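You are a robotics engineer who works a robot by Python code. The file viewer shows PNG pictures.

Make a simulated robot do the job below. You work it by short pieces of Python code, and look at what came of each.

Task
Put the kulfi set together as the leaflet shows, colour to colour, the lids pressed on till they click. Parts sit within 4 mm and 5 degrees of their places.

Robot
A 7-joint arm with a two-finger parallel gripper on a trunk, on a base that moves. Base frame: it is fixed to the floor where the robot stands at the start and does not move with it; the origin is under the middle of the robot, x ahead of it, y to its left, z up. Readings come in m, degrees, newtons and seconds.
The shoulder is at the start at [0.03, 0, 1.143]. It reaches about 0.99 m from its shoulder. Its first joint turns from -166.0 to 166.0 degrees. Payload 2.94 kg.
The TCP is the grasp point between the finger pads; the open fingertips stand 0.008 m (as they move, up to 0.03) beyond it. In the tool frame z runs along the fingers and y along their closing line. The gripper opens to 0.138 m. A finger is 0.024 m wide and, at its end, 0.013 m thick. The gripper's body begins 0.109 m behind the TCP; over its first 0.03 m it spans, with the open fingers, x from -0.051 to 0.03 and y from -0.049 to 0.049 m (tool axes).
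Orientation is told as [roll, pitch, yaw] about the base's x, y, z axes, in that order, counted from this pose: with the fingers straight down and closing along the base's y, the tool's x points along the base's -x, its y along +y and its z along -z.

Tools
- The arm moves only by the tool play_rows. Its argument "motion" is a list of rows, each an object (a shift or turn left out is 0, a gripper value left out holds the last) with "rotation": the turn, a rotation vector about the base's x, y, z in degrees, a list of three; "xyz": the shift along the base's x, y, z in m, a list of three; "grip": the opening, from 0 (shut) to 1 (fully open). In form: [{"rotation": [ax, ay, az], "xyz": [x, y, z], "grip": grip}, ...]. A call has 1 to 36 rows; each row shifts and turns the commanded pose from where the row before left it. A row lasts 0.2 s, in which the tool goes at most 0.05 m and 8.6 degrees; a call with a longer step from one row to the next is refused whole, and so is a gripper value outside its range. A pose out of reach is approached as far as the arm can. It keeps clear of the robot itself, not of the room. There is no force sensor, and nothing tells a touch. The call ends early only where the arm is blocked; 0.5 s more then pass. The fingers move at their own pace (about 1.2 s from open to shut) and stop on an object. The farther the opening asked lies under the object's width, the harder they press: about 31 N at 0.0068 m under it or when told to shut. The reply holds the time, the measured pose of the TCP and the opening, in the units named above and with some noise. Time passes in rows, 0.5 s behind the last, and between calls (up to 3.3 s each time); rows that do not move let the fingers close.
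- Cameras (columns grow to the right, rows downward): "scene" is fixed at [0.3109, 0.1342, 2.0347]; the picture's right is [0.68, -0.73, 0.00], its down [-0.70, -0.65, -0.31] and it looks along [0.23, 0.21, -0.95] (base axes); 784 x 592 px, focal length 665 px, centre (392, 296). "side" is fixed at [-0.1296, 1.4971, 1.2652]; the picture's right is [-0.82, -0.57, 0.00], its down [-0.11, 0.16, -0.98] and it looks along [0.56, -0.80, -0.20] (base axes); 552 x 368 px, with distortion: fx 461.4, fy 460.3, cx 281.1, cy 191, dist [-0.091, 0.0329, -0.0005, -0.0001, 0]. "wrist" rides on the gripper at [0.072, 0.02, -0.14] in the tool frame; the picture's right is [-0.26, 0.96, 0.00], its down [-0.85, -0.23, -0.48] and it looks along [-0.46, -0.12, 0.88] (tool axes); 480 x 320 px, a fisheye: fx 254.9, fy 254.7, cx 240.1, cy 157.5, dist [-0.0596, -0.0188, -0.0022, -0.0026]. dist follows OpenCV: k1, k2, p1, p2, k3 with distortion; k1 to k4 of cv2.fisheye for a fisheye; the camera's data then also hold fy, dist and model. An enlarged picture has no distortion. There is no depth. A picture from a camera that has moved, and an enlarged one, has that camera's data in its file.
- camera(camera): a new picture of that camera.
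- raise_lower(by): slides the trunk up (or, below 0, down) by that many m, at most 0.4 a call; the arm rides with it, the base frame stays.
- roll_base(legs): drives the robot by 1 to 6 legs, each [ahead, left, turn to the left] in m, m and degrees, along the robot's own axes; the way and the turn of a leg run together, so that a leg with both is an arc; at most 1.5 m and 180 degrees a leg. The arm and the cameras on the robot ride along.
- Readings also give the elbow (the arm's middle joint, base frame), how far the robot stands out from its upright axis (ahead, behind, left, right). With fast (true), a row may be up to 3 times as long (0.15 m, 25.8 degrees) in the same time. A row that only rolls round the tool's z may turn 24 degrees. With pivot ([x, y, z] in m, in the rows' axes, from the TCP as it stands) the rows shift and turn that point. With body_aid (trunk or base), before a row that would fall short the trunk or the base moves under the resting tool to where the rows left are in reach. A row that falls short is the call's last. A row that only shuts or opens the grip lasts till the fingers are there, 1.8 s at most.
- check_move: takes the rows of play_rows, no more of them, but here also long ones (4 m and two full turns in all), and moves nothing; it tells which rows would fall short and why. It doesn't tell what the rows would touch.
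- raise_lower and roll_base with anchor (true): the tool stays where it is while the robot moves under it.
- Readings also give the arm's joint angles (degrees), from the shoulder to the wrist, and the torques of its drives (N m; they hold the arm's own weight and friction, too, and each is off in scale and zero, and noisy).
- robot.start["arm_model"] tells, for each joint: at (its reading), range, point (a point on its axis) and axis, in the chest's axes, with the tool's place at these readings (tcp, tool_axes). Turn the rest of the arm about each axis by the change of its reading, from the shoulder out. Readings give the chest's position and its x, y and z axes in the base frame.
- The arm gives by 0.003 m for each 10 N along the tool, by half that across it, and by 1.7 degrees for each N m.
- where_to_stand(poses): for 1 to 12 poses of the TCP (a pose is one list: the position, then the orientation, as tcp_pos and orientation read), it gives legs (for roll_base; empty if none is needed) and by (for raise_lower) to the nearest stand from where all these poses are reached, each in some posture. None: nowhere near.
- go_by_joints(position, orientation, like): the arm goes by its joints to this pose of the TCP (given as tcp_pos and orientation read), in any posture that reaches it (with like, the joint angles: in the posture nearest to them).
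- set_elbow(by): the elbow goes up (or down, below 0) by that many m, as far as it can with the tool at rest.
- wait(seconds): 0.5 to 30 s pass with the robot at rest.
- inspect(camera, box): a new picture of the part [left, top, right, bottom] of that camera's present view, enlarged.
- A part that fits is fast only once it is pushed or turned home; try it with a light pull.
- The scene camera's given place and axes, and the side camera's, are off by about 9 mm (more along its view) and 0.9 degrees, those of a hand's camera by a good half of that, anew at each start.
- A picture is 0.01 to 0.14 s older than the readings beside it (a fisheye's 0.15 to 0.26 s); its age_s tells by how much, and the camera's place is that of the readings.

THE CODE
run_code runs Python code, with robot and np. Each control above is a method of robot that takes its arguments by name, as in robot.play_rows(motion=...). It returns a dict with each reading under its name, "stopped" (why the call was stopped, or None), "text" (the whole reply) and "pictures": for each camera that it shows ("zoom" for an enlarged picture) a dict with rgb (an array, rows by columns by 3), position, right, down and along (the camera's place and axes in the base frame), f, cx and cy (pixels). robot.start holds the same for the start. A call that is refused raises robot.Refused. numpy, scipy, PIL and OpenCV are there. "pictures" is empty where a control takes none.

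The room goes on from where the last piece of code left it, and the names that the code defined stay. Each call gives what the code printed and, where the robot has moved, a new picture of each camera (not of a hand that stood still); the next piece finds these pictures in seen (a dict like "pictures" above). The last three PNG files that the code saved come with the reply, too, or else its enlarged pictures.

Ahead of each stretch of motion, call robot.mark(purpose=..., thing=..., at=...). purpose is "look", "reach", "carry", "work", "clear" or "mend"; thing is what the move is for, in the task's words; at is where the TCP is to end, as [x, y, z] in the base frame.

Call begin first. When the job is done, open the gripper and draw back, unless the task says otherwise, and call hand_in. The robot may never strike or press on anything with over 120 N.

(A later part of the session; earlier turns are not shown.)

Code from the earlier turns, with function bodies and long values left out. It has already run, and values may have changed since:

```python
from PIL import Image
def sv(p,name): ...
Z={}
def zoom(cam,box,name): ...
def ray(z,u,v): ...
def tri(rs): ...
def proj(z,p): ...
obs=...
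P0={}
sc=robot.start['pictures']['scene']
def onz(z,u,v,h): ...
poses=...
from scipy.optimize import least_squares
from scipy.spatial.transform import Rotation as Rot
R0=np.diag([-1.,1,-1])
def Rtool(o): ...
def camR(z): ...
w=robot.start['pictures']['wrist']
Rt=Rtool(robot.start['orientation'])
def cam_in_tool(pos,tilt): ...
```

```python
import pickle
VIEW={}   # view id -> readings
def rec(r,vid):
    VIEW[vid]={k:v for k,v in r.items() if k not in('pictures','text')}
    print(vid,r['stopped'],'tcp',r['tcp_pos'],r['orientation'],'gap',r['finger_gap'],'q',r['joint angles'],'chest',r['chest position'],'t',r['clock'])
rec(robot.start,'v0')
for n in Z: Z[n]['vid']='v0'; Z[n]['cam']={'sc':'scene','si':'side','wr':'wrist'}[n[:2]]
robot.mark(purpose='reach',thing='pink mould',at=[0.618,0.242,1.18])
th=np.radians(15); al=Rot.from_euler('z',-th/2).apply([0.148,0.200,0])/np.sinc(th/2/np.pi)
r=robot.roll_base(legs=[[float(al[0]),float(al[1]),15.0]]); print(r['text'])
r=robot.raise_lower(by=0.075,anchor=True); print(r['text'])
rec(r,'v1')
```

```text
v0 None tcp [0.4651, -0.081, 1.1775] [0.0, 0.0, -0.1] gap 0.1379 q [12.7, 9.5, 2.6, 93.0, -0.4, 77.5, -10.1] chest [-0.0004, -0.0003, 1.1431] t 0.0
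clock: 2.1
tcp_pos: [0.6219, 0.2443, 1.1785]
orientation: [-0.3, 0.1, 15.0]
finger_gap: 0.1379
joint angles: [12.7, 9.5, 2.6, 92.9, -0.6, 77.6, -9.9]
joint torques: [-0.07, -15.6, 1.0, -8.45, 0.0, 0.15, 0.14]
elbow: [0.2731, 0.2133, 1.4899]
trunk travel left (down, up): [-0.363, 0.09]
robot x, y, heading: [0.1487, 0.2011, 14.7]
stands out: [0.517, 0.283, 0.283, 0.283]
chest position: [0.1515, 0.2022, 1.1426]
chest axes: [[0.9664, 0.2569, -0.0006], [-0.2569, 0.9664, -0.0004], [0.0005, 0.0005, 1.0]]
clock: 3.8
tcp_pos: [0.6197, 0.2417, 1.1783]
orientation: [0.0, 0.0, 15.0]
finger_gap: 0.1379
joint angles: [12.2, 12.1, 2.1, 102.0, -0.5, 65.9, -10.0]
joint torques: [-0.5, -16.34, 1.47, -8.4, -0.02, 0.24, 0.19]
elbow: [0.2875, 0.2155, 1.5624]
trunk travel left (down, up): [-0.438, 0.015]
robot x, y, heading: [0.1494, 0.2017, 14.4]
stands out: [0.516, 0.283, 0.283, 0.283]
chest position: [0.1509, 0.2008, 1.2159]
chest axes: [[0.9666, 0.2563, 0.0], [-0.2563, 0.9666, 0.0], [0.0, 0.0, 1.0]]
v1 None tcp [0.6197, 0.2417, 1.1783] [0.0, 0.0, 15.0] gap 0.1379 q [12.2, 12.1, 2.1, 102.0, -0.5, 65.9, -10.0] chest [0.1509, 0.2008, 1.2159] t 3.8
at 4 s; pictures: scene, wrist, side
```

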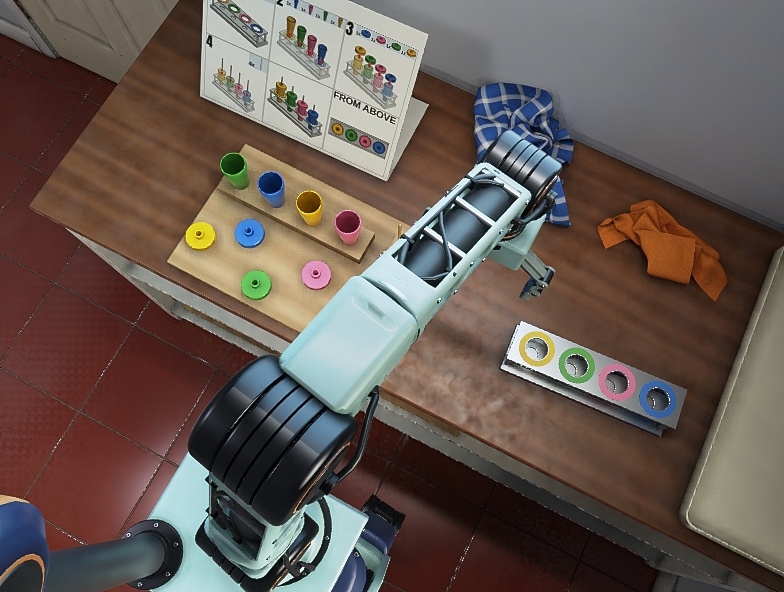

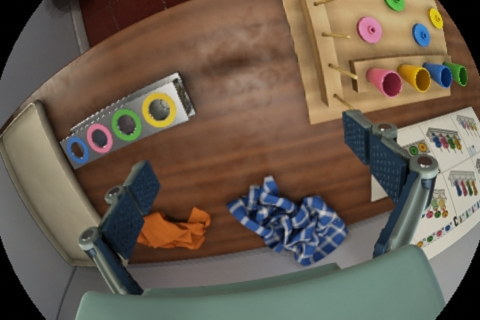

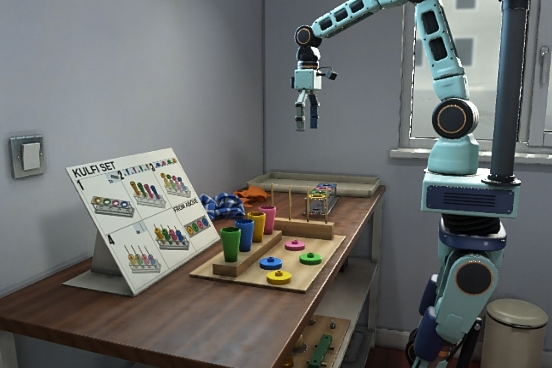

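```python
CUR='v1'
def zoom(cam,box,name,up=1,gam=1.0,save=True):
    z=robot.inspect(camera=cam,box=[int(b) for b in box])['pictures']['zoom']; z=dict(z); z['vid']=CUR; z['cam']=cam; Z[name]=z
    if save:
        im=Image.fromarray(z['rgb'])
        if up!=1: im=im.resize((im.width*up,im.height*up),Image.LANCZOS)
        if gam!=1: im=Image.fromarray((255*(np.array(im)/255.)**gam).astype('uint8'))
        im.save(name+'.png')
    return z
z=zoom('wrist',[55,65,200,175],'w1_rack',2)
Rt=Rtool(r['orientation']); print(Rt.T@(z['position']-np.array(r['tcp_pos'])), Rt.T@camR(z))
zoom('wrist',[300,0,420,120],'w1_sticks',2)
zoom('wrist',[360,0,480,120],'w1_moulds',2);
```

```text
[ 0.07166984  0.02075679 -0.139     ] [[-0.26392149 -0.8481013  -0.45942315]
 [ 0.96454292 -0.23282584 -0.12429436]
 [-0.00155137 -0.4759373   0.87947785]]
at 4 s; pictures: w1_rack.png, w1_sticks.png, w1_moulds.png
```

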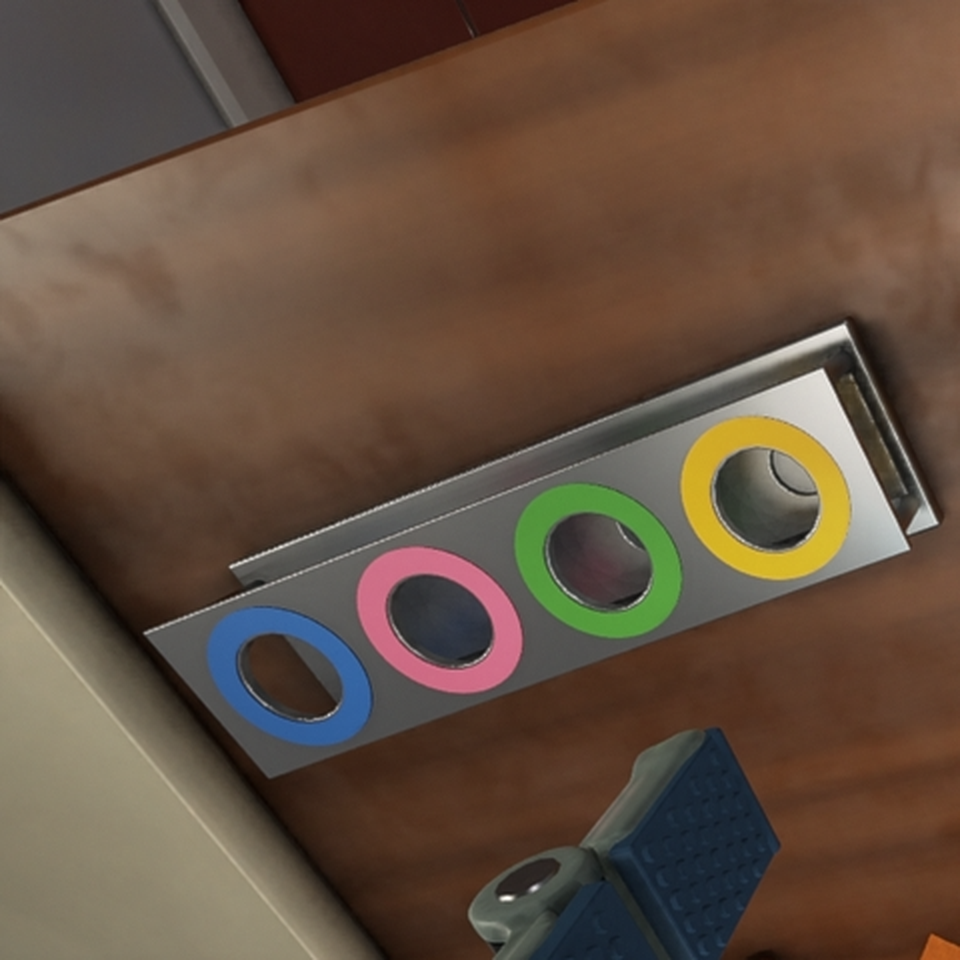

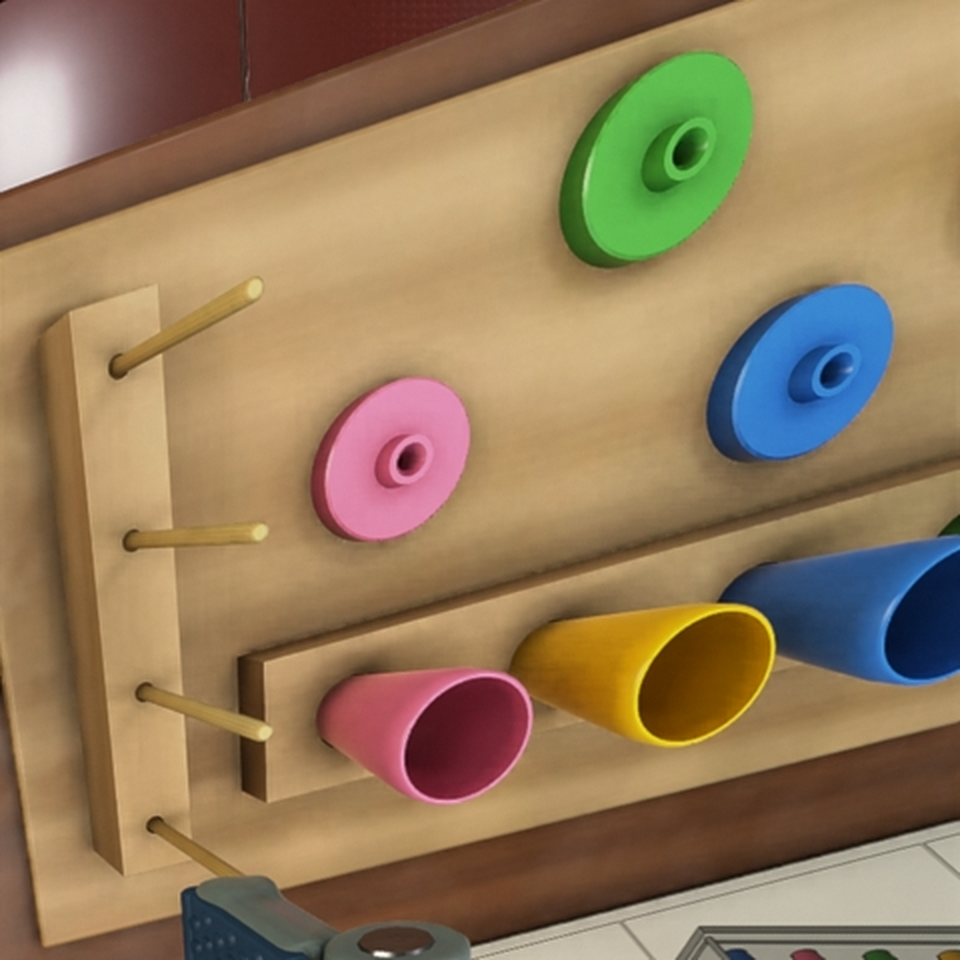

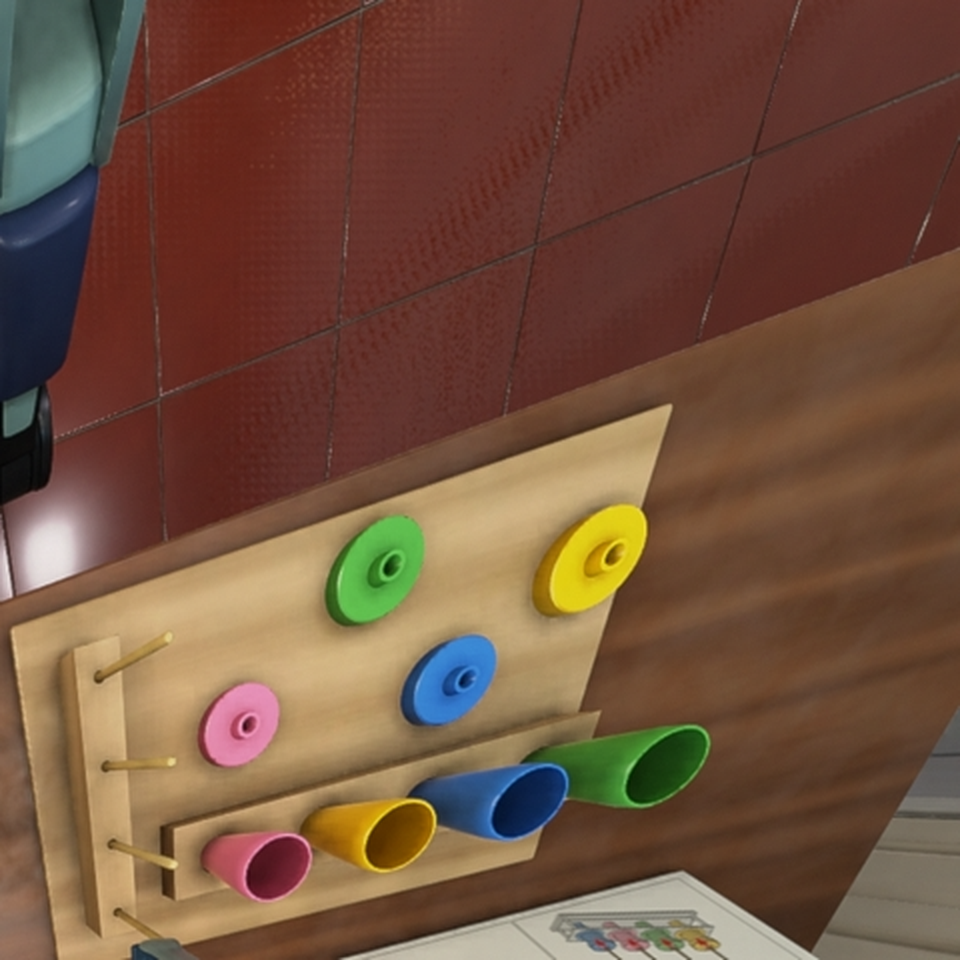

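```python
zoom('side',[265,72,357,133],'s1_grip',2,0.7)
zoom('scene',[460,215,590,313],'c1_grip');
```

```text
at 4 s; pictures: s1_grip.png, c1_grip.png
```

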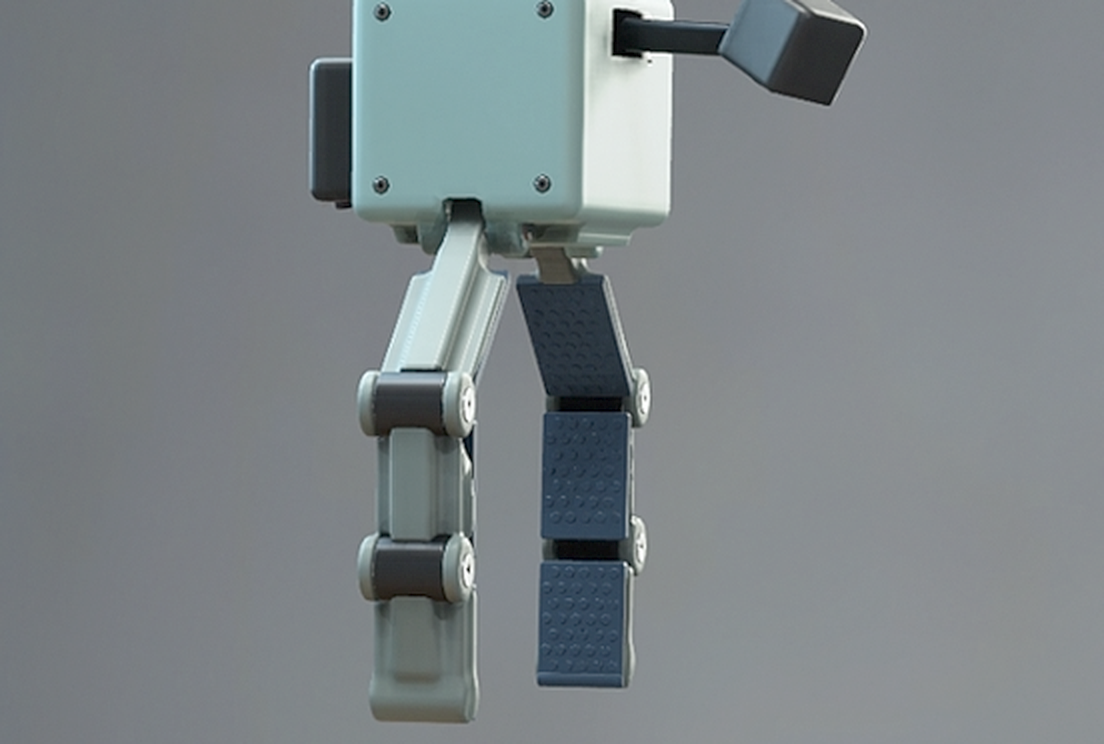

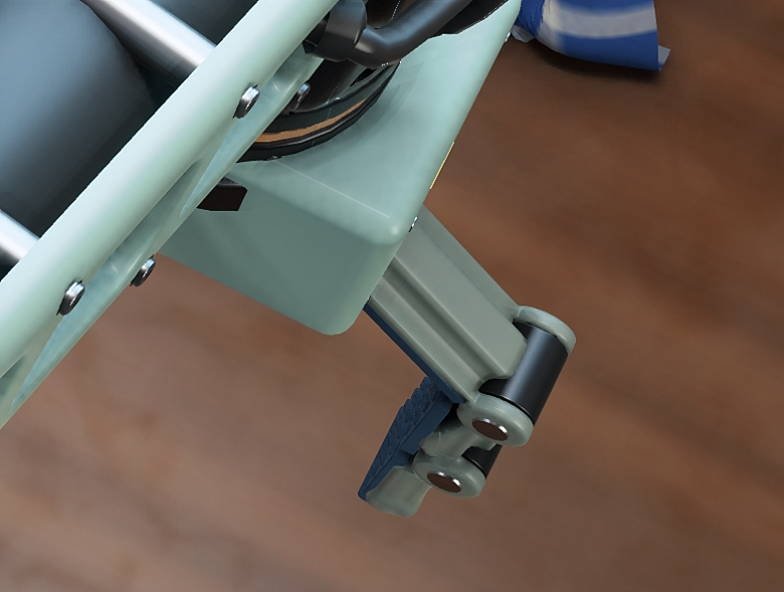

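```python
from scipy.sparse import lil_matrix
from scipy import ndimage as ndi
import cv2
PC_NOM=np.array([0.072,0.020,-0.140]); RC_NOM=cam_in_tool([0.072,0.0195],np.radians(28.36))
CAM0={c:(np.array(robot.start['pictures'][c]['position']),camR(robot.start['pictures'][c])) for c in('scene','side')}
WP={}  # vid -> camera pose as given in the pictures
def note_wp():
    for n,z in Z.items():
        if z['cam']=='wrist': WP[z['vid']]=(np.array(z['position']),camR(z))
def tool_meas(vid):
    v=VIEW[vid]; p=np.array(v['tcp_pos']); R=Rtool(v['orientation'])
    if vid in WP:
        pc,Rc=WP[vid]; R2=Rc@RC_NOM.T
        R=Rot.from_matrix([R,R2]).mean().as_matrix(); p=(p+pc-R@PC_NOM)/2
    return p,R
rv=lambda v: Rot.from_rotvec(v).as_matrix()
X={}; PRI={}
def par(n,v,sig=None,mean=None):
    if n not in X: X[n]=np.atleast_1d(np.array(v,float))
    if sig is not None: PRI[n]=(np.atleast_1d(np.array(v if mean is None else mean,float)),np.broadcast_to(np.array(sig,float),X[n].shape))
d2r=np.pi/180
par('scene',np.zeros(6),[0.008]*3+[0.7*d2r]*3); par('side',np.zeros(6),[0.008]*3+[0.7*d2r]*3); par('wrist',np.zeros(6),[0.004]*3+[0.4*d2r]*3)
def tool(vid,X=X):
    p,R=TM[vid]; d=X.get('T'+vid,np.zeros(6)); return p+d[:3],rv(d[3:])@R
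def cam(z,X=X):
    if z['cam']=='wrist':
        p,R=tool(z['vid'],X); d=X['wrist']; return p+R@(PC_NOM+d[:3]),R@rv(d[3:])@RC_NOM
    p,R=CAM0[z['cam']]; d=X[z['cam']]; return p+d[:3],rv(d[3:])@R
def pj(z,P,X=X,c=None):
    p,R=c or cam(z,X); q=(np.atleast_2d(P)-p)@R
    return np.c_[z['cx']+z['f']*q[:,0]/q[:,2],z['cy']+z['f']*q[:,1]/q[:,2]]
def rays(z,uv,X=X,c=None):
    p,R=c or cam(z,X); uv=np.atleast_2d(uv); d=np.c_[(uv[:,0]-z['cx'])/z['f'],(uv[:,1]-z['cy'])/z['f'],np.ones(len(uv))]@R.T
    return p,d/np.linalg.norm(d,axis=1)[:,None]
def back(z,uv,h,X=X):
    p,d=rays(z,uv,X); return p+d*((h-p[2])/d[:,2])[:,None]
par('pad',[0.012,0.069,0.008,-0.024],[0.001,0.0004,0.0005,0.01]); par('cap',[0.014,0.078,-0.026,0.078,-0.064],0.02)
for k,v in {'sA':[-0.022,0.04,-0.165],'sB':[0.022,0.04,-0.165],'sC':[-0.022,0.04,-0.12],'sD':[0.022,0.04,-0.12]}.items(): par(k,v,0.05)
def handpt(k,X):
    if k[0]=='tip': a=X['pad']; return np.array([k[1]*a[0],k[2]*a[1],a[2]])
    if k[0]=='rear': a=X['pad']; return np.array([k[1]*a[0],k[2]*a[1],a[3]])
    if k[0]=='cap1': a=X['cap']; return np.array([a[0],k[1]*a[1],a[2]])
    if k[0]=='cap2': a=X['cap']; return np.array([a[0],k[1]*a[3],a[4]])
    return X[k[0]]
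HO=[];WO=[];CO=[]
def ho(n,s,sig,L):
    for k,(u,v) in L: HO.append((n,k,np.array([u,v])/s,sig))
def wo(n,s,sig,D):
    for k,(u,v) in D.items(): WO.append((n,k,np.array([u,v])/s,sig))
ho('wr_fR2',2,3.0,[(('tip',1,1),(101,276)),(('tip',-1,1),(123,614)),(('rear',1,1),(372,468)),(('rear',-1,1),(377,847))])
ho('wr_fL2',2,3.0,[(('tip',1,-1),(712,151)),(('tip',-1,-1),(858,438)),(('rear',1,-1),(495,443)),(('rear',-1,-1),(686,757))])
ho('wr_fR2',2,1.2,[(('cap1',1),(674,403))]); ho('wr_fL2',2,1.2,[(('cap1',-1),(247,512))])
ho('wr_fR',1,1.5,[(('cap2',1),(447,285))]); ho('wr_fL',1,1.5,[(('cap2',-1),(41,351))])
ho('si_grip2',2,1.0,[(('cap2',1),(395,402)),(('cap1',1),(388,545)),(('cap2',-1),(597,397)),(('cap1',-1),(588,529)),(('tip',1,-1),(573,653)),(('tip',-1,-1),(491,652)),(('rear',1,-1),(573,546)),(('rear',-1,-1),(497,544)),(('sA',),(343.5,64.5)),(('sB',),(484,61)),(('sC',),(337,213)),(('sD',),(477,212))])
ho('s1_grip',2,1.0,[(('cap2',1),(468,404)),(('cap1',1),(467,569)),(('cap2',-1),(643,397)),(('cap1',-1),(641,546)),(('tip',1,-1),(623,687)),(('tip',-1,-1),(537,685)),(('rear',1,-1),(626,563)),(('rear',-1,-1),(541,562)),(('sA',),(382,11)),(('sB',),(545,8)),(('sC',),(380.5,185)),(('sD',),(542.5,183.5))])
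ho('sc_grip',1,1.5,[(('cap2',1),(164,243)),(('cap1',1),(119,252)),(('sC',),(513.5,237)),(('sA',),(593.5,233)),(('sD',),(368,419)),(('sB',),(440,424))])
ho('c1_grip',1,1.5,[(('cap2',-1),(490,429)),(('cap1',-1),(444,481))])
for k,o in obs.items():
    if len(o)<2 or k[:2] in('m_','r_'): continue
    par(k,P0[k],0.05)
    for n,u,v in o: WO.append((n,k,np.array([u,v],float),1.0))
for k,v in {'h0':[0.649,0.433,0.916],'rk1':[0.625,0.16,0.925],'rk2':[0.69,0.18,0.925],'rk3':[0.725,-0.12,0.925],'rk4':[0.79,-0.095,0.925]}.items(): par(k,v,0.05)
wo('sc_sticks',1,1.0,{'h0':(475,141)})
wo('w1_sticks',2,1.0,{'s3':(254,289),'s2':(260,533),'s1':(264,732),'h3':(119,366),'h2':(131,540),'h1':(145,692),'h0':(155,825),'l_pink':(411,458),'l_green':(691,146),'l_blue':(837,369),'blk_c':(264,659),'blk_cb':(239,657),'sblk_c':(70,311),'sblk_d':(158,284)})
wo('w1_moulds',2,1.0,{'l_yellow':(614,553)})
wo('sc_rack',1,1.2,{'rk1':(63,233),'rk2':(117,94),'rk3':(693,498),'rk4':(737,351)})
wo('w1_rack',2,1.0,{'rk1':(823,368),'rk2':(910,549),'rk3':(144,633),'rk4':(270,778)})
wo('wr_rack',1,1.0,{'rk3':(38,305),'rk4':(85,360)})
wo('si_rack',1,1.5,{'rk1':(357,209),'rk2':(235,202),'rk3':(431,118),'rk4':(326,113)})
COL=['yellow','green','pink','blue']
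for c in COL: par('r_'+c,P0['r_'+c],0.05); par('m_'+c,P0['m_'+c],0.05)
for k,o in obs.items():
    if k[:2] in('m_','r_'):
        for n,u,v in o: WO.append((n,k,np.array([u,v],float),1.5))
LEVEL=[['r_'+c for c in COL],['m_'+c for c in COL],['l_'+c for c in COL],['s0','s1','s2','s3'],['h0','h1','h2','h3','sblk_c','sblk_d'],['rk1','rk2','rk3','rk4']]
EXTRA=[]
def resid(X,verbose=False):
    out=[]; cc={}; tt={}
    def C(n):
        z=Z[n]; key=(z['cam'],z['vid'] if z['cam']=='wrist' else 0)
        if key not in cc: cc[key]=cam(z,X)
        return cc[key]
    for n,(m,s) in PRI.items(): out.append((X[n]-m)/s)
    for n,k,uv,s in HO:
        vid=Z[n]['vid']
        if vid not in tt: tt[vid]=tool(vid,X)
        p,R=tt[vid]; e=(pj(Z[n],p+R@handpt(k,X),X,C(n))[0]-uv); out.append(e/s)
        if verbose and np.abs(e/s).max()>verbose: print(n,k,e.round(1))
    for n,k,uv,s in WO:
        e=(pj(Z[n],X[k],X,C(n))[0]-uv); out.append(e/s)
        if verbose and np.abs(e/s).max()>verbose: print(n,k,e.round(1))
    for n,k,rk,pts,s in CO:
        e=circ_res(Z[n],X[k],X[rk][0],pts,C(n)); out.append(e/s)
        if verbose and np.sqrt((e**2).mean())>0.6: print(n,k,'circle rms',np.sqrt((e**2).mean()).round(2))
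    for L in LEVEL:
        h=np.array([X[k][2] for k in L]); out.append((h-h.mean())/0.00015)
    for f in EXTRA: out.append(np.atleast_1d(f(X)))
    return np.concatenate(out)
def circ_res(z,c,r,pts,C,axis=np.array([0,0,1.])):
    p,d=rays(z,pts,None,C); P=p+d*(((c-p)@axis)/(d@axis))[:,None]; e=P-c; e/=np.linalg.norm(e,axis=1)[:,None]
    Q=c+r*e; tg=np.cross(axis,e); a=pj(z,Q,None,C); b=pj(z,Q+1e-4*tg,None,C); t=b-a; t/=np.linalg.norm(t,axis=1)[:,None]
    return (pts-a)[:,0]*t[:,1]-(pts-a)[:,1]*t[:,0]
TM={}
def solve(free=None,verbose=2.0):
    note_wp()
    for vid in VIEW:
        TM[vid]=tool_meas(vid)
    for vid in set(Z[o[0]]['vid'] for o in HO+WO+CO):
        if 'T'+vid not in X: par('T'+vid,np.zeros(6),[0.0006]*3+[0.1*d2r]*3)
    names=list(X) if free is None else free; sz=[len(X[n]) for n in names]; ix=np.cumsum([0]+sz)
    def un(x):
        Y=dict(X)
        for n,a,b in zip(names,ix[:-1],ix[1:]): Y[n]=x[a:b]
        return Y
    s=least_squares(lambda x:resid(un(x)),np.concatenate([X[n] for n in names]),loss='soft_l1',f_scale=2.0,x_scale=0.001,max_nfev=25)
    X.update(un(s.x)); cov=np.linalg.pinv(s.jac.T@s.jac); sd=np.sqrt(np.diag(cov))
    global SD; SD={n:sd[a:b] for n,a,b in zip(names,ix[:-1],ix[1:])}
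    print('cost',round(s.cost,1),'n',len(s.fun)); resid(X,verbose)
def show(names=None):
    for n in names or X:
        v=X[n]
        if len(v)==6: print(n,(v[:3]*1000).round(1),(v[3:]/d2r).round(2),'sd',(SD[n][:3]*1000).round(1),(SD[n][3:]/d2r).round(2))
        else: print(n,v.round(4),'sd',(SD.get(n,np.zeros(1))*1000).round(1))
import time; t=time.time(); solve(); print(time.time()-t); show()
```

```text
cost 69.1 n 401
wr_fR2 ('tip', -1, 1) [ 2.7 -6. ]
wr_fR ('cap2', 1) [3.7 1.4]
si_grip2 ('tip', 1, -1) [-4.1  0.3]
9.94323182106018
scene [-0.3 -4.6 14.3] [-1.5   0.63  0.13] sd [2.1 2.2 3.6] [0.11 0.12 0.11]
side [-9.2 -3.2 -2.8] [-0.24 -0.11 -0.37] sd [4.1 4.9 2.5] [0.08 0.11 0.1 ]
wrist [ 4.2 -4.2 -5.6] [-0.19  0.07  0.02] sd [0.5 0.4 0.9] [0.11 0.13 0.08]
pad [ 0.012   0.0704  0.0081 -0.0256] sd [0.1 0.4 0.5 0.6]
cap [ 0.0135  0.0832 -0.0296  0.0839 -0.0698] sd [0.2 0.4 0.6 0.4 0.7]
sA [-0.0214  0.047  -0.1663] sd [0.5 0.5 1. ]
sB [ 0.021   0.0469 -0.1663] sd [0.5 0.5 1. ]
sC [-0.0214  0.0471 -0.1239] sd [0.4 0.5 0.9]
sD [ 0.0211  0.0468 -0.1238] sd [0.4 0.5 0.9]
l_yellow [0.4127 0.6999 0.8879] sd [1.6 2.1 1.5]
l_blue [0.4796 0.6373 0.8879] sd [1.4 1.9 1.5]
l_green [0.4177 0.5543 0.8879] sd [1.4 1.6 1.5]
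l_pink [0.5071 0.4868 0.8879] sd [1.2 1.4 1.5]
s0 [0.6417 0.4041 1.0176] sd [1.  1.2 1.1]
s1 [0.5885 0.3898 1.0176] sd [0.9 1.1 1.1]
s2 [0.535  0.3753 1.0176] sd [0.9 1.1 1.1]
s3 [0.4812 0.3611 1.0176] sd [0.9 1.1 1.1]
h1 [0.5883 0.3897 0.9117] sd [1.  1.2 1.3]
h2 [0.5347 0.3751 0.9117] sd [1.  1.2 1.3]
h3 [0.4811 0.361  0.9117] sd [1.1 1.1 1.3]
blk_c [0.5792 0.4448 0.8928] sd [1.1 1.4 1.5]
blk_cb [0.5793 0.4455 0.8658] sd [1.1 1.4 1.6]
sblk_c [0.4662 0.3412 0.9117] sd [1.1 1.1 1.3]
sblk_d [0.4581 0.37   0.9117] sd [1.1 1.2 1.3]
h0 [0.642  0.4041 0.9117] sd [1.1 1.3 1.3]
rk1 [0.6171 0.1274 0.9235] sd [0.9 1.1 1.4]
rk2 [0.6848 0.1516 0.9235] sd [1.1 1.1 1.4]
rk3 [ 0.7184 -0.1569  0.9235] sd [1.3 1.9 1.4]
rk4 [ 0.7862 -0.1327  0.9235] sd [1.5 1.9 1.4]
r_yellow [0.6644 0.0997 0.9245] sd [1.1 1.3 1.4]
m_yellow [0.5785 0.5635 0.9675] sd [1.2 1.7 1.4]
r_green [0.6891 0.0315 0.9245] sd [1.2 1.4 1.4]
m_green [0.5373 0.7161 0.9675] sd [1.5 2.2 1.4]
r_pink [ 0.7138 -0.0368  0.9245] sd [1.3 1.6 1.4]
m_pink [0.5988 0.4874 0.9675] sd [1.2 1.5 1.4]
r_blue [ 0.7383 -0.1052  0.9245] sd [1.4 1.8 1.4]
m_blue [0.558  0.6395 0.9675] sd [1.3 2.  1.4]
Tv0 [-0.9 -3.4  0.2] [ 0.04 -0.08  0.07] sd [0.7 1.6 0.5] [0.09 0.09 0.09]
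Tv1 [ 0.7 -1.  -0.3] [-0.06  0.05  0.02] sd [0.6 0.8 0.5] [0.08 0.08 0.08]
at 4 s; pictures: none, as the robot has not moved
```

```python
def find_circle(n,c,r,search=5,N=72,mode=None,arc=None,X=X,axis=None,minq=0.35):
    z=Z[n]; img=ndi.gaussian_filter(z['rgb'].astype(float),(0.8,0.8,0)); H,W=img.shape[:2]
    a=np.linspace(0,2*np.pi,N,endpoint=False)
    if arc is not None: a=np.radians(np.linspace(arc[0],arc[1],N))
    e=np.c_[np.cos(a),np.sin(a),0*a]; tg=np.c_[-np.sin(a),np.cos(a),0*a]
    p=pj(z,c+r*e,X); t=pj(z,c+r*e+1e-4*tg,X)-p; t/=np.linalg.norm(t,axis=1)[:,None]; nn=np.c_[t[:,1],-t[:,0]]
    sg=np.sign(((pj(z,c+1.01*r*e,X)-p)*nn).sum(1)); nn*=sg[:,None]
    s=np.arange(-search,search+0.01,0.25); pts=[];q=[]
    for pi,ni in zip(p,nn):
        L=pi+s[:,None]*ni
        if L.min()<2 or L[:,0].max()>W-2 or L[:,1].max()>H-2: continue
        v=np.array([ndi.map_coordinates(img[:,:,k],[L[:,1]-0.5,L[:,0]-0.5],order=1) for k in range(3)]).T
        if mode is None: g=np.linalg.norm(np.gradient(v,axis=0),axis=1)
        elif mode=='up': g=np.gradient(v.sum(1))
        elif mode=='down': g=-np.gradient(v.sum(1))
        elif mode=='satdown': g=-np.gradient(v.max(1)-v.min(1))
        elif mode=='satup': g=np.gradient(v.max(1)-v.min(1))
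        g=ndi.gaussian_filter1d(g,2); i=np.argmax(g)
        if i in(0,len(s)-1): continue
        pts.append(L[i]); q.append(g[i])
    pts=np.array(pts);q=np.array(q)
    if len(pts)==0: return pts
    return pts[q>minq*np.median(q)]
def fit_circle(n,pts,c,r,free_r=True,X=X):
    C=cam(Z[n],X)
    f=lambda x:circ_res(Z[n],np.array([x[0],x[1],c[2]]),x[2] if free_r else r,pts,C)
    s=least_squares(f,[c[0],c[1],r],loss='cauchy',f_scale=0.5,x_scale=0.001)
    return np.array([s.x[0],s.x[1],c[2]]),s.x[2],s.fun
def get_circle(n,c,r,search=6,mode=None,arc=None,tol=0.9,free_r=True,N=72):
    for se in (search,max(2.5,search/2)):
        pts=find_circle(n,c,r,se,N=N,mode=mode,arc=arc)
        if len(pts)<10: return None
        c,r,e=fit_circle(n,pts,c,r,free_r)
    keep=np.abs(e)<tol
    return pts[keep],c,r,np.sqrt((e[keep]**2).mean())
def draw(n,ptsL,up=2,name=None,curves=[]):
    im=cv2.resize(Z[n]['rgb'],None,fx=up,fy=up,interpolation=cv2.INTER_CUBIC)
    for pts in ptsL:
        for u,v in pts: cv2.circle(im,(int((u*up-0.5)*16),int((v*up-0.5)*16)),20,(255,255,255),-1,cv2.LINE_AA,4)
    for cv in curves: cv2.polylines(im,[((cv*up-0.5)*16).astype(np.int32)],False,(0,255,255),1,cv2.LINE_AA,4)
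    Image.fromarray(im).save((name or n)+'.png')
par('Rring',[0.0305],0.003); par('Rrim',[0.0210],0.003)
def add_circle(n,k,rk,search=6,mode=None,arc=None,sig=1.2,c=None):
    g=get_circle(n,X[k] if c is None else c,X[rk][0],search,mode,arc)
    if g is None: print(n,k,'none'); return []
    pts,c,r,e=g; print(n,k,len(pts),'d',((c-X[k])*1000).round(1)[:2],'r',round(r*1000,2),'rms',round(e,2))
    CO[:]=[o for o in CO if not(o[0]==n and o[1]==k and o[2]==rk)]
    if len(pts)>=20: CO.append((n,k,rk,pts,sig))
    return pts
for n in ['sc_rack','w1_rack','wr_rack']:
    L=[add_circle(n,'r_'+c,'Rring',5,'satdown') for c in COL if not(n=='wr_rack' and c=='yellow')]
for n in ['sc_moulds','w1_moulds','w1_sticks']:
    L=[add_circle(n,'m_'+c,'Rrim',4,'up') for c in COL if not(n=='w1_sticks' and c in('green','blue'))]
    draw(n,L,2 if n!='sc_moulds' else 1)
```

```text
sc_rack r_yellow 72 d [0.4 0.4] r 31.14 rms 0.12
sc_rack r_green 72 d [0.2 0.2] r 31.13 rms 0.14
sc_rack r_pink 72 d [-0.1  0.2] r 31.33 rms 0.12
sc_rack r_blue 72 d [-0.1  0.2] r 31.28 rms 0.07
w1_rack r_yellow 72 d [ 0.9 -0. ] r 31.24 rms 0.03
w1_rack r_green 72 d [ 0.6 -0.3] r 31.31 rms 0.03
w1_rack r_pink 72 d [ 0.3 -0.4] r 31.49 rms 0.09
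w1_rack r_blue 72 d [ 0.1 -0.4] r 31.35 rms 0.06
wr_rack r_green 72 d [0.5 0.8] r 31.21 rms 0.15
wr_rack r_pink 72 d [-0.1  0.8] r 31.48 rms 0.1
wr_rack r_blue 72 d [-0.4  0.8] r 31.35 rms 0.1
sc_moulds m_yellow 72 d [-0.4  0.3] r 21.09 rms 0.13
sc_moulds m_green 72 d [ 0.  -0.1] r 21.13 rms 0.1
sc_moulds m_pink 72 d [-0.3  0.3] r 21.1 rms 0.11
sc_moulds m_blue 72 d [-0.3  0.4] r 21.09 rms 0.1
w1_moulds m_yellow 72 d [0.4 0.4] r 20.56 rms 0.1
w1_moulds m_green 72 d [0.8 0.3] r 20.7 rms 0.2
w1_moulds m_pink 72 d [0.6 0.4] r 20.55 rms 0.08
w1_moulds m_blue 72 d [0.8 0.6] r 20.69 rms 0.18
w1_sticks m_yellow 72 d [0.3 0.5] r 21.02 rms 0.11
w1_sticks m_pink 72 d [0.5 0.5] r 20.97 rms 0.06
at 4 s; pictures: sc_moulds.png, w1_moulds.png, w1_sticks.png
```

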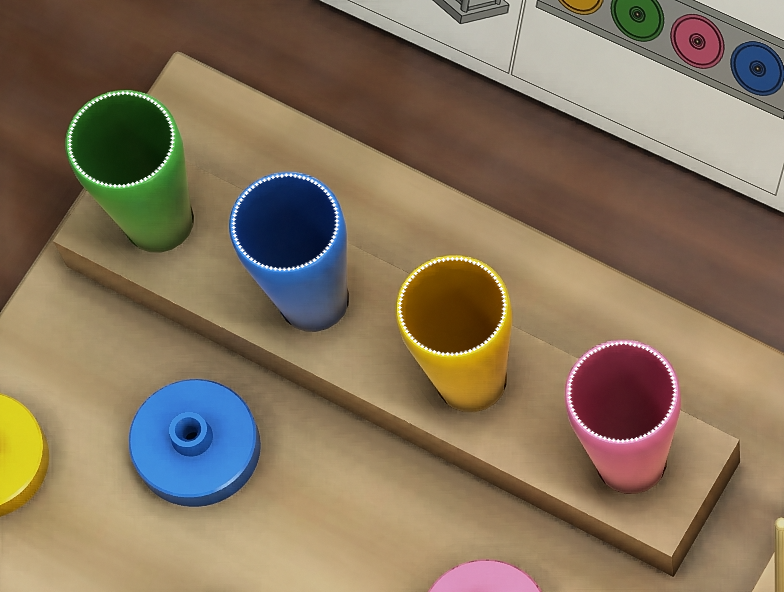

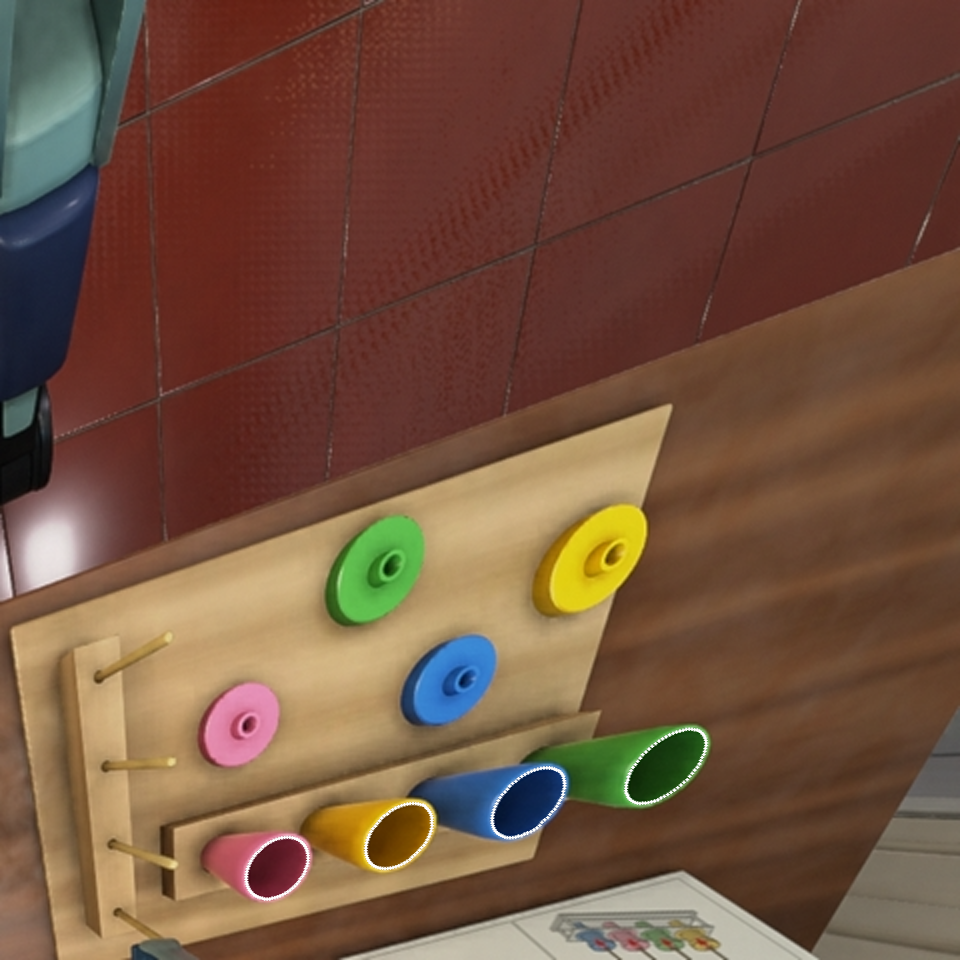

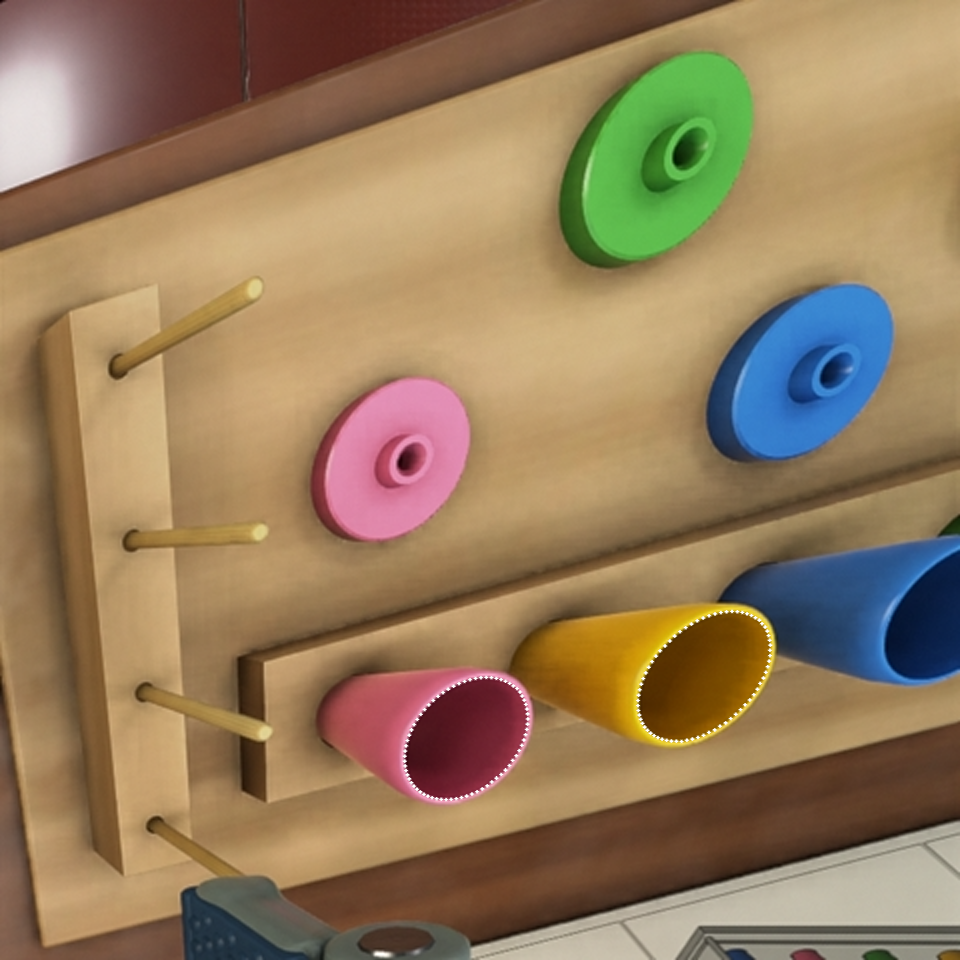

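```python
WO[:]=[o for o in WO if not(o[1][:2] in('m_','r_') and o[0][:2]=='sc')]
CO[:]=[o for o in CO if not(o[0]=='w1_moulds' and o[1] in('m_pink','m_yellow'))]
CO[:]=[(n,k,rk,p[::2],s) for n,k,rk,p,s in CO]
solve(); show(['scene','side','wrist','pad','Tv0','Tv1','m_pink','r_pink','Rring','Rrim'])
from scipy.interpolate import PchipInterpolator
from scipy.spatial.transform import Slerp
CMD={'p':np.array([0.6205,0.2422,1.1783]),'R':Rot.from_euler('xyz',[0,0,14.95],degrees=True),'g':1.0}
GMAX=0.138
def rounded(pts,rad):
    pts=[np.array(p,float) for p in pts]; out=[pts[0]]
    for i in range(1,len(pts)-1):
        a,b,c=pts[i-1],pts[i],pts[i+1]; r=rad[i-1] if hasattr(rad,'__len__') else rad
        la=np.linalg.norm(a-b); lc=np.linalg.norm(c-b)
        ra=min(r,la*(0.999 if i==1 else 0.5)); rc=min(r,lc*(0.999 if i==len(pts)-2 else 0.5))
        A=b+(a-b)/la*ra; C=b+(c-b)/lc*rc
        for t in np.linspace(0,1,15): out.append((1-t)**2*A+2*t*(1-t)*b+t*t*C)
    out.append(pts[-1]); return np.array(out)
def plan(way,ori=None,gap=None,rad=0.04,vmax=0.046,acc=0.014,v0=0.0,v1=0.0,rspan=(0,1),gspan=(0,1),dec=None):
    """rows from the commanded pose through the way points, smooth in speed"""
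    P=rounded([CMD['p']]+list(way),rad); s=np.r_[0,np.cumsum(np.linalg.norm(np.diff(P,axis=0),axis=1))]; L=s[-1]
    R1=CMD['R'] if ori is None else (ori if isinstance(ori,Rot) else Rot.from_euler('xyz',ori,degrees=True))
    dr=(R1*CMD['R'].inv()).as_rotvec(); ang=np.degrees(np.linalg.norm(dr)); dec=dec or acc
    ss=np.linspace(0,L,600); sm=(ss[1:]+ss[:-1])/2
    v=np.minimum(vmax,np.minimum(np.sqrt(v0**2+2*acc*sm),np.sqrt(v1**2+2*dec*(L-sm))))
    if ang>1e-6:
        inr=(sm>=rspan[0]*L)&(sm<=rspan[1]*L); v[inr]=np.minimum(v[inr],8.2/ang*(rspan[1]-rspan[0])*L)
    tt=np.r_[0,np.cumsum(np.diff(ss)/v)]; n=max(1,int(np.ceil(tt[-1])))
    sk=np.interp(np.linspace(0,tt[-1],n+1),tt,ss); Q=np.array([np.interp(sk,s,P[:,i]) for i in range(3)]).T
    fr=np.clip((sk/L-rspan[0])/(rspan[1]-rspan[0]),0,1); fg=np.clip((sk/L-gspan[0])/(gspan[1]-gspan[0]),0,1)
    g0=CMD['g']; g1=g0 if gap is None else gap/GMAX
    return [{'xyz':(Q[i+1]-Q[i]).tolist(),'rotation':np.degrees(dr*(fr[i+1]-fr[i])).tolist(),'grip':float(g0+(g1-g0)*fg[i+1])} for i in range(n)]
NV=[1]; CMDLOG={}
def play(rows):
    global CUR,r
    r=robot.play_rows(motion=rows)
    for w in rows:
        CMD['p']=CMD['p']+np.array(w.get('xyz',[0,0,0])); CMD['R']=Rot.from_rotvec(w.get('rotation',[0,0,0]),degrees=True)*CMD['R']; CMD['g']=w.get('grip',CMD['g'])
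    NV[0]+=1; CUR='v%d'%NV[0]; rec(r,CUR); CMDLOG[CUR]=dict(CMD)
    print('   cmd',CMD['p'].round(4),CMD['R'].as_euler('xyz',degrees=True).round(2),'err mm',((np.array(r['tcp_pos'])-CMD['p'])*1000).round(1),'tq',r['joint torques'],'rows',len(rows))
    if r['stopped']: print(r['text'])
    return r
tgt=np.r_[X['m_pink'][:2],1.045]
rows=plan([[tgt[0]+0.003,tgt[1]-0.03,1.11],tgt],[0,0,-74],0.075,rad=0.08)
print(len(rows),robot.check_move(motion=rows)['text'])
robot.mark(purpose='reach',thing='pink mould',at=tgt.tolist())
play(rows); print(r['text'])
```

```text
cost 69.9 n 1071
wr_fR2 ('tip', -1, 1) [ 2.7 -6.4]
wr_fR ('cap2', 1) [3.7 1.2]
si_grip2 ('tip', 1, -1) [-4.   0.2]
scene [ 2.2 -2.8  6.7] [-1.46  0.65  0.  ] sd [1.7 1.4 2.2] [0.08 0.1  0.08]
side [  1.7 -13.5  -3.9] [-0.25 -0.12 -0.53] sd [2.9 3.4 2.3] [0.07 0.1  0.09]
wrist [ 3.6 -4.1 -4.3] [-0.16  0.07  0.06] sd [0.4 0.3 0.7] [0.08 0.12 0.06]
pad [ 0.0119  0.0699  0.0081 -0.0253] sd [0.1 0.3 0.5 0.6]
Tv0 [-0.2  0.3  0.2] [ 0.01 -0.11  0.07] sd [0.5 0.6 0.5] [0.07 0.08 0.08]
Tv1 [ 0.2 -0.1 -0.3] [-0.02  0.09 -0.02] sd [0.5 0.6 0.5] [0.07 0.08 0.08]
m_pink [0.5991 0.4865 0.9698] sd [0.9 1.  1.1]
r_pink [ 0.7118 -0.0333  0.9275] sd [0.9 0.8 1.1]
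Rring [0.0309] sd [0.1]
Rrim [0.0209] sd [0.1]
13 every row is in reach
v2 None tcp [0.5971, 0.4886, 1.0442] [-0.1, 0.0, -74.4] gap 0.0744 q [-22.0, 30.5, -4.1, 98.6, 2.7, 51.3, 105.9] chest [0.1509, 0.2007, 1.2159] t 7.8
   cmd [0.5991 0.4865 1.045 ] [  0.   0. -74.] err mm [-2.   2.1 -0.8] tq [-0.79, -20.38, 0.98, -7.4, -0.01, 0.2, 0.25] rows 13
clock: 7.8
tcp_pos: [0.5971, 0.4886, 1.0442]
orientation: [-0.1, 0.0, -74.4]
finger_gap: 0.0744
joint angles: [-22.0, 30.5, -4.1, 98.6, 2.7, 51.3, 105.9]
joint torques: [-0.79, -20.38, 0.98, -7.4, -0.01, 0.2, 0.25]
elbow: [0.35, 0.3345, 1.5071]
joints allow a turn about the tool's z of: [110.0, -320.0]
trunk travel left (down, up): [-0.438, 0.015]
robot x, y, heading: [0.1494, 0.2017, 14.4]
stands out: [0.567, 0.283, 0.283, 0.283]
chest position: [0.1509, 0.2007, 1.2159]
chest axes: [[0.9666, 0.2563, 0.0], [-0.2563, 0.9666, 0.0], [0.0, 0.0, 1.0]]
at 8 s; pictures: scene, wrist, side
```

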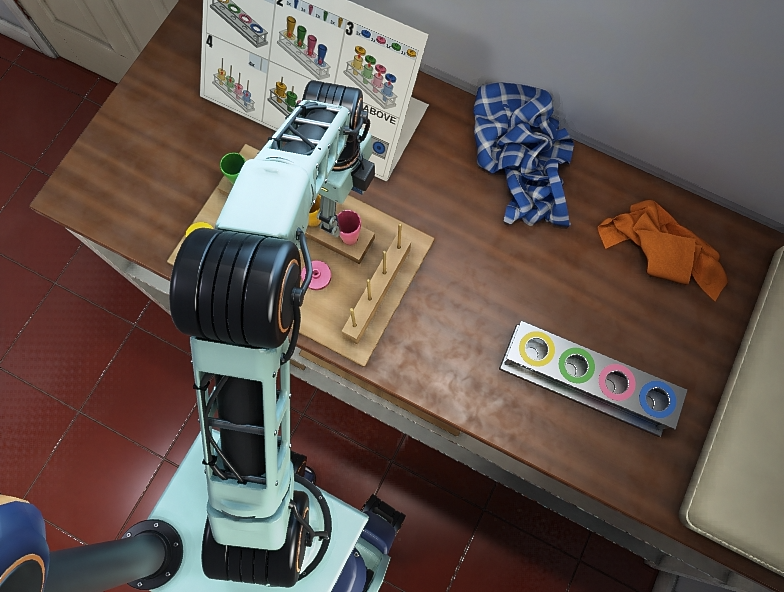

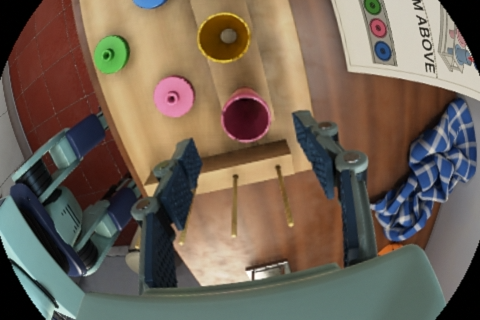

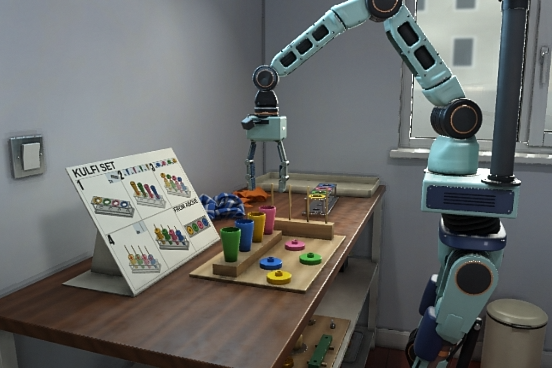

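```python
zoom('wrist',[145,0,295,150],'w2_m',2)
zoom('wrist',[165,130,315,260],'w2_s',2)
zoom('side',[215,150,325,224],'s2_g',2,0.75)
zoom('wrist',[285,100,375,190],'w2_fR',2,0.7,save=False); zoom('wrist',[125,130,215,225],'w2_fL',2,0.7,save=False)
zoom('wrist',[85,20,205,130],'w2_l',2,save=False);
```

```text
at 8 s; pictures: w2_m.png, w2_s.png, s2_g.png
```

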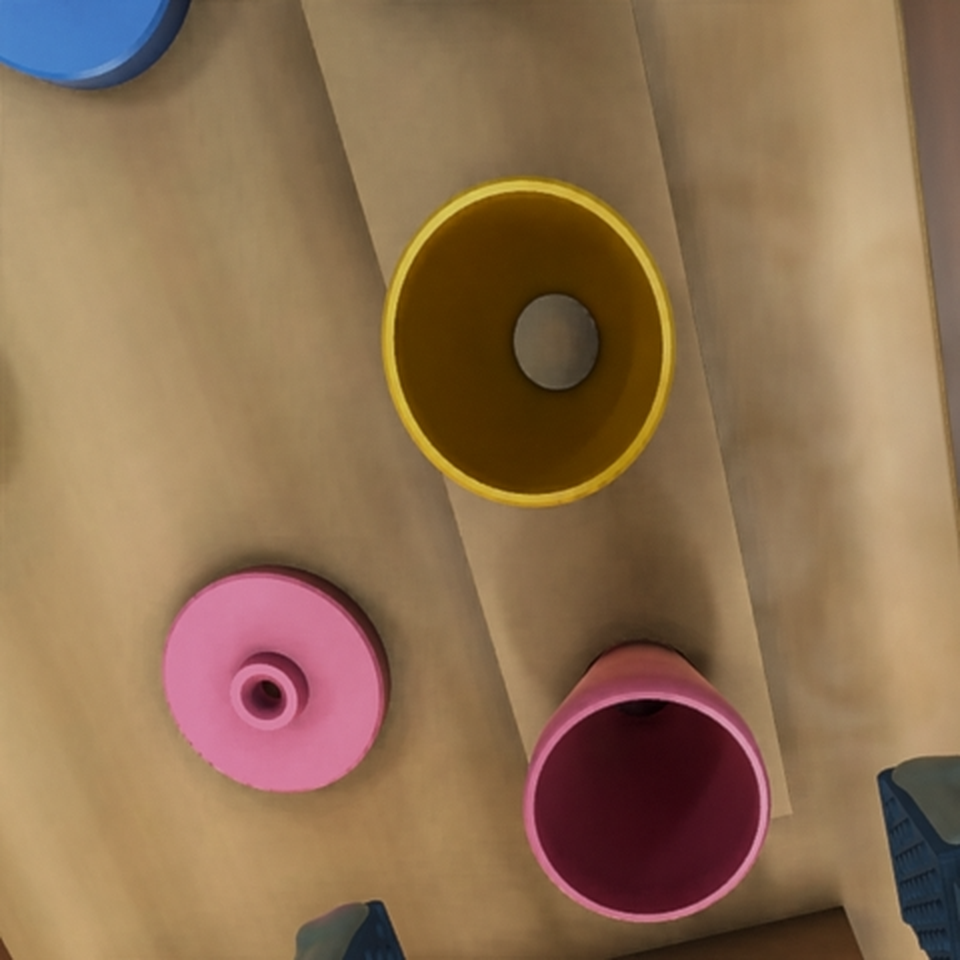

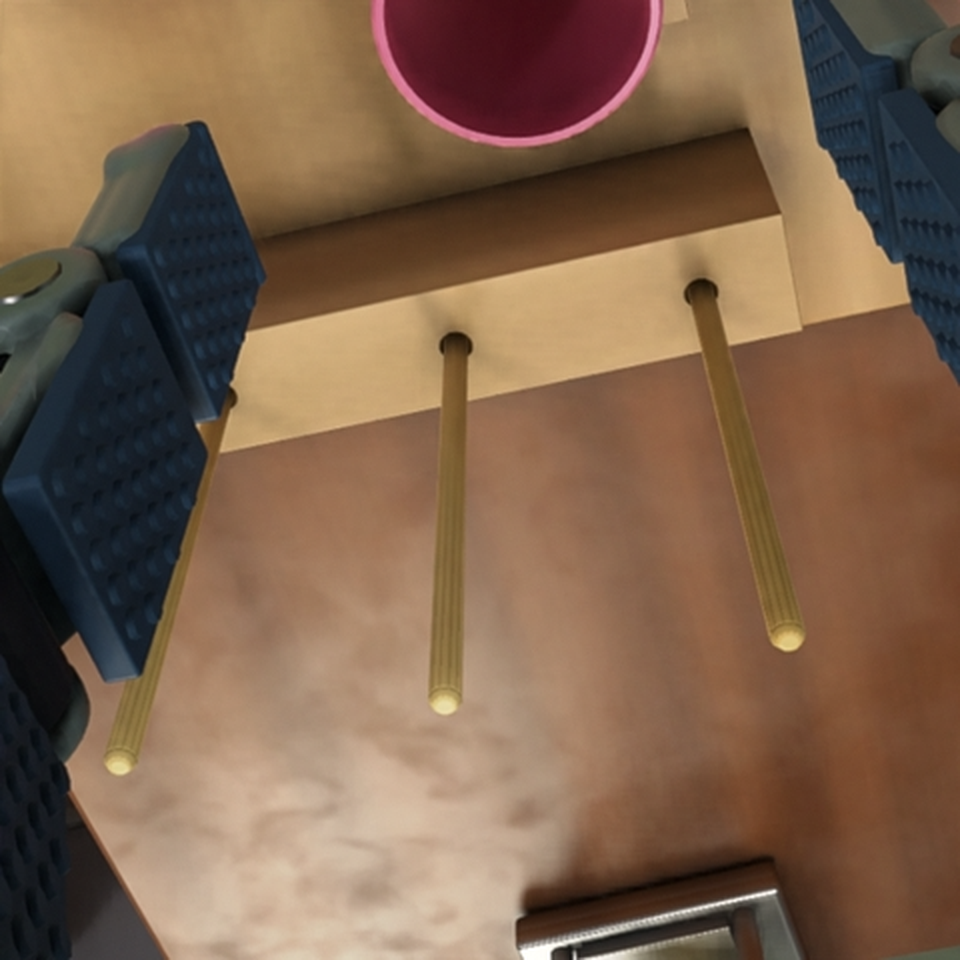

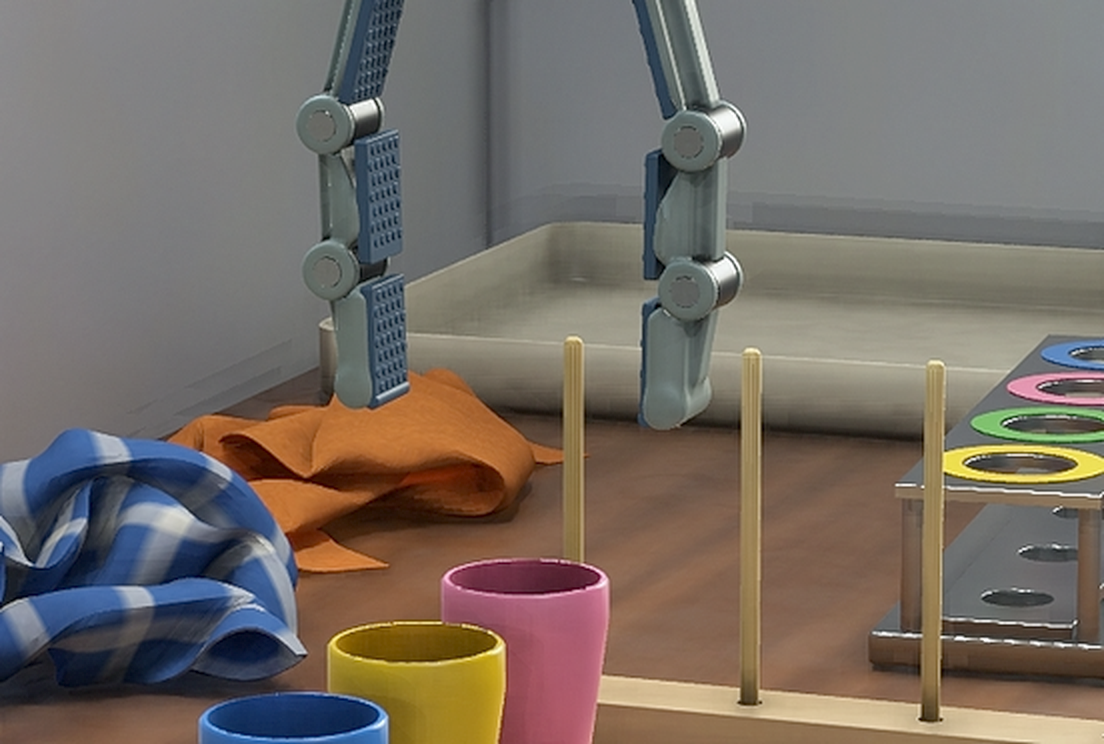

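```python
def sv2(name,up=2,gam=1.0):
    im=Image.fromarray(Z[name]['rgb']); im=im.resize((im.width*up,im.height*up),Image.LANCZOS)
    Image.fromarray((255*(np.array(im)/255.)**gam).astype('uint8')).save(name+'.png')
sv2('w2_fR',2,0.7); sv2('w2_fL',2,0.7); sv2('w2_l',2)
```

```text
at 8 s; pictures: w2_fR.png, w2_fL.png, w2_l.png
```

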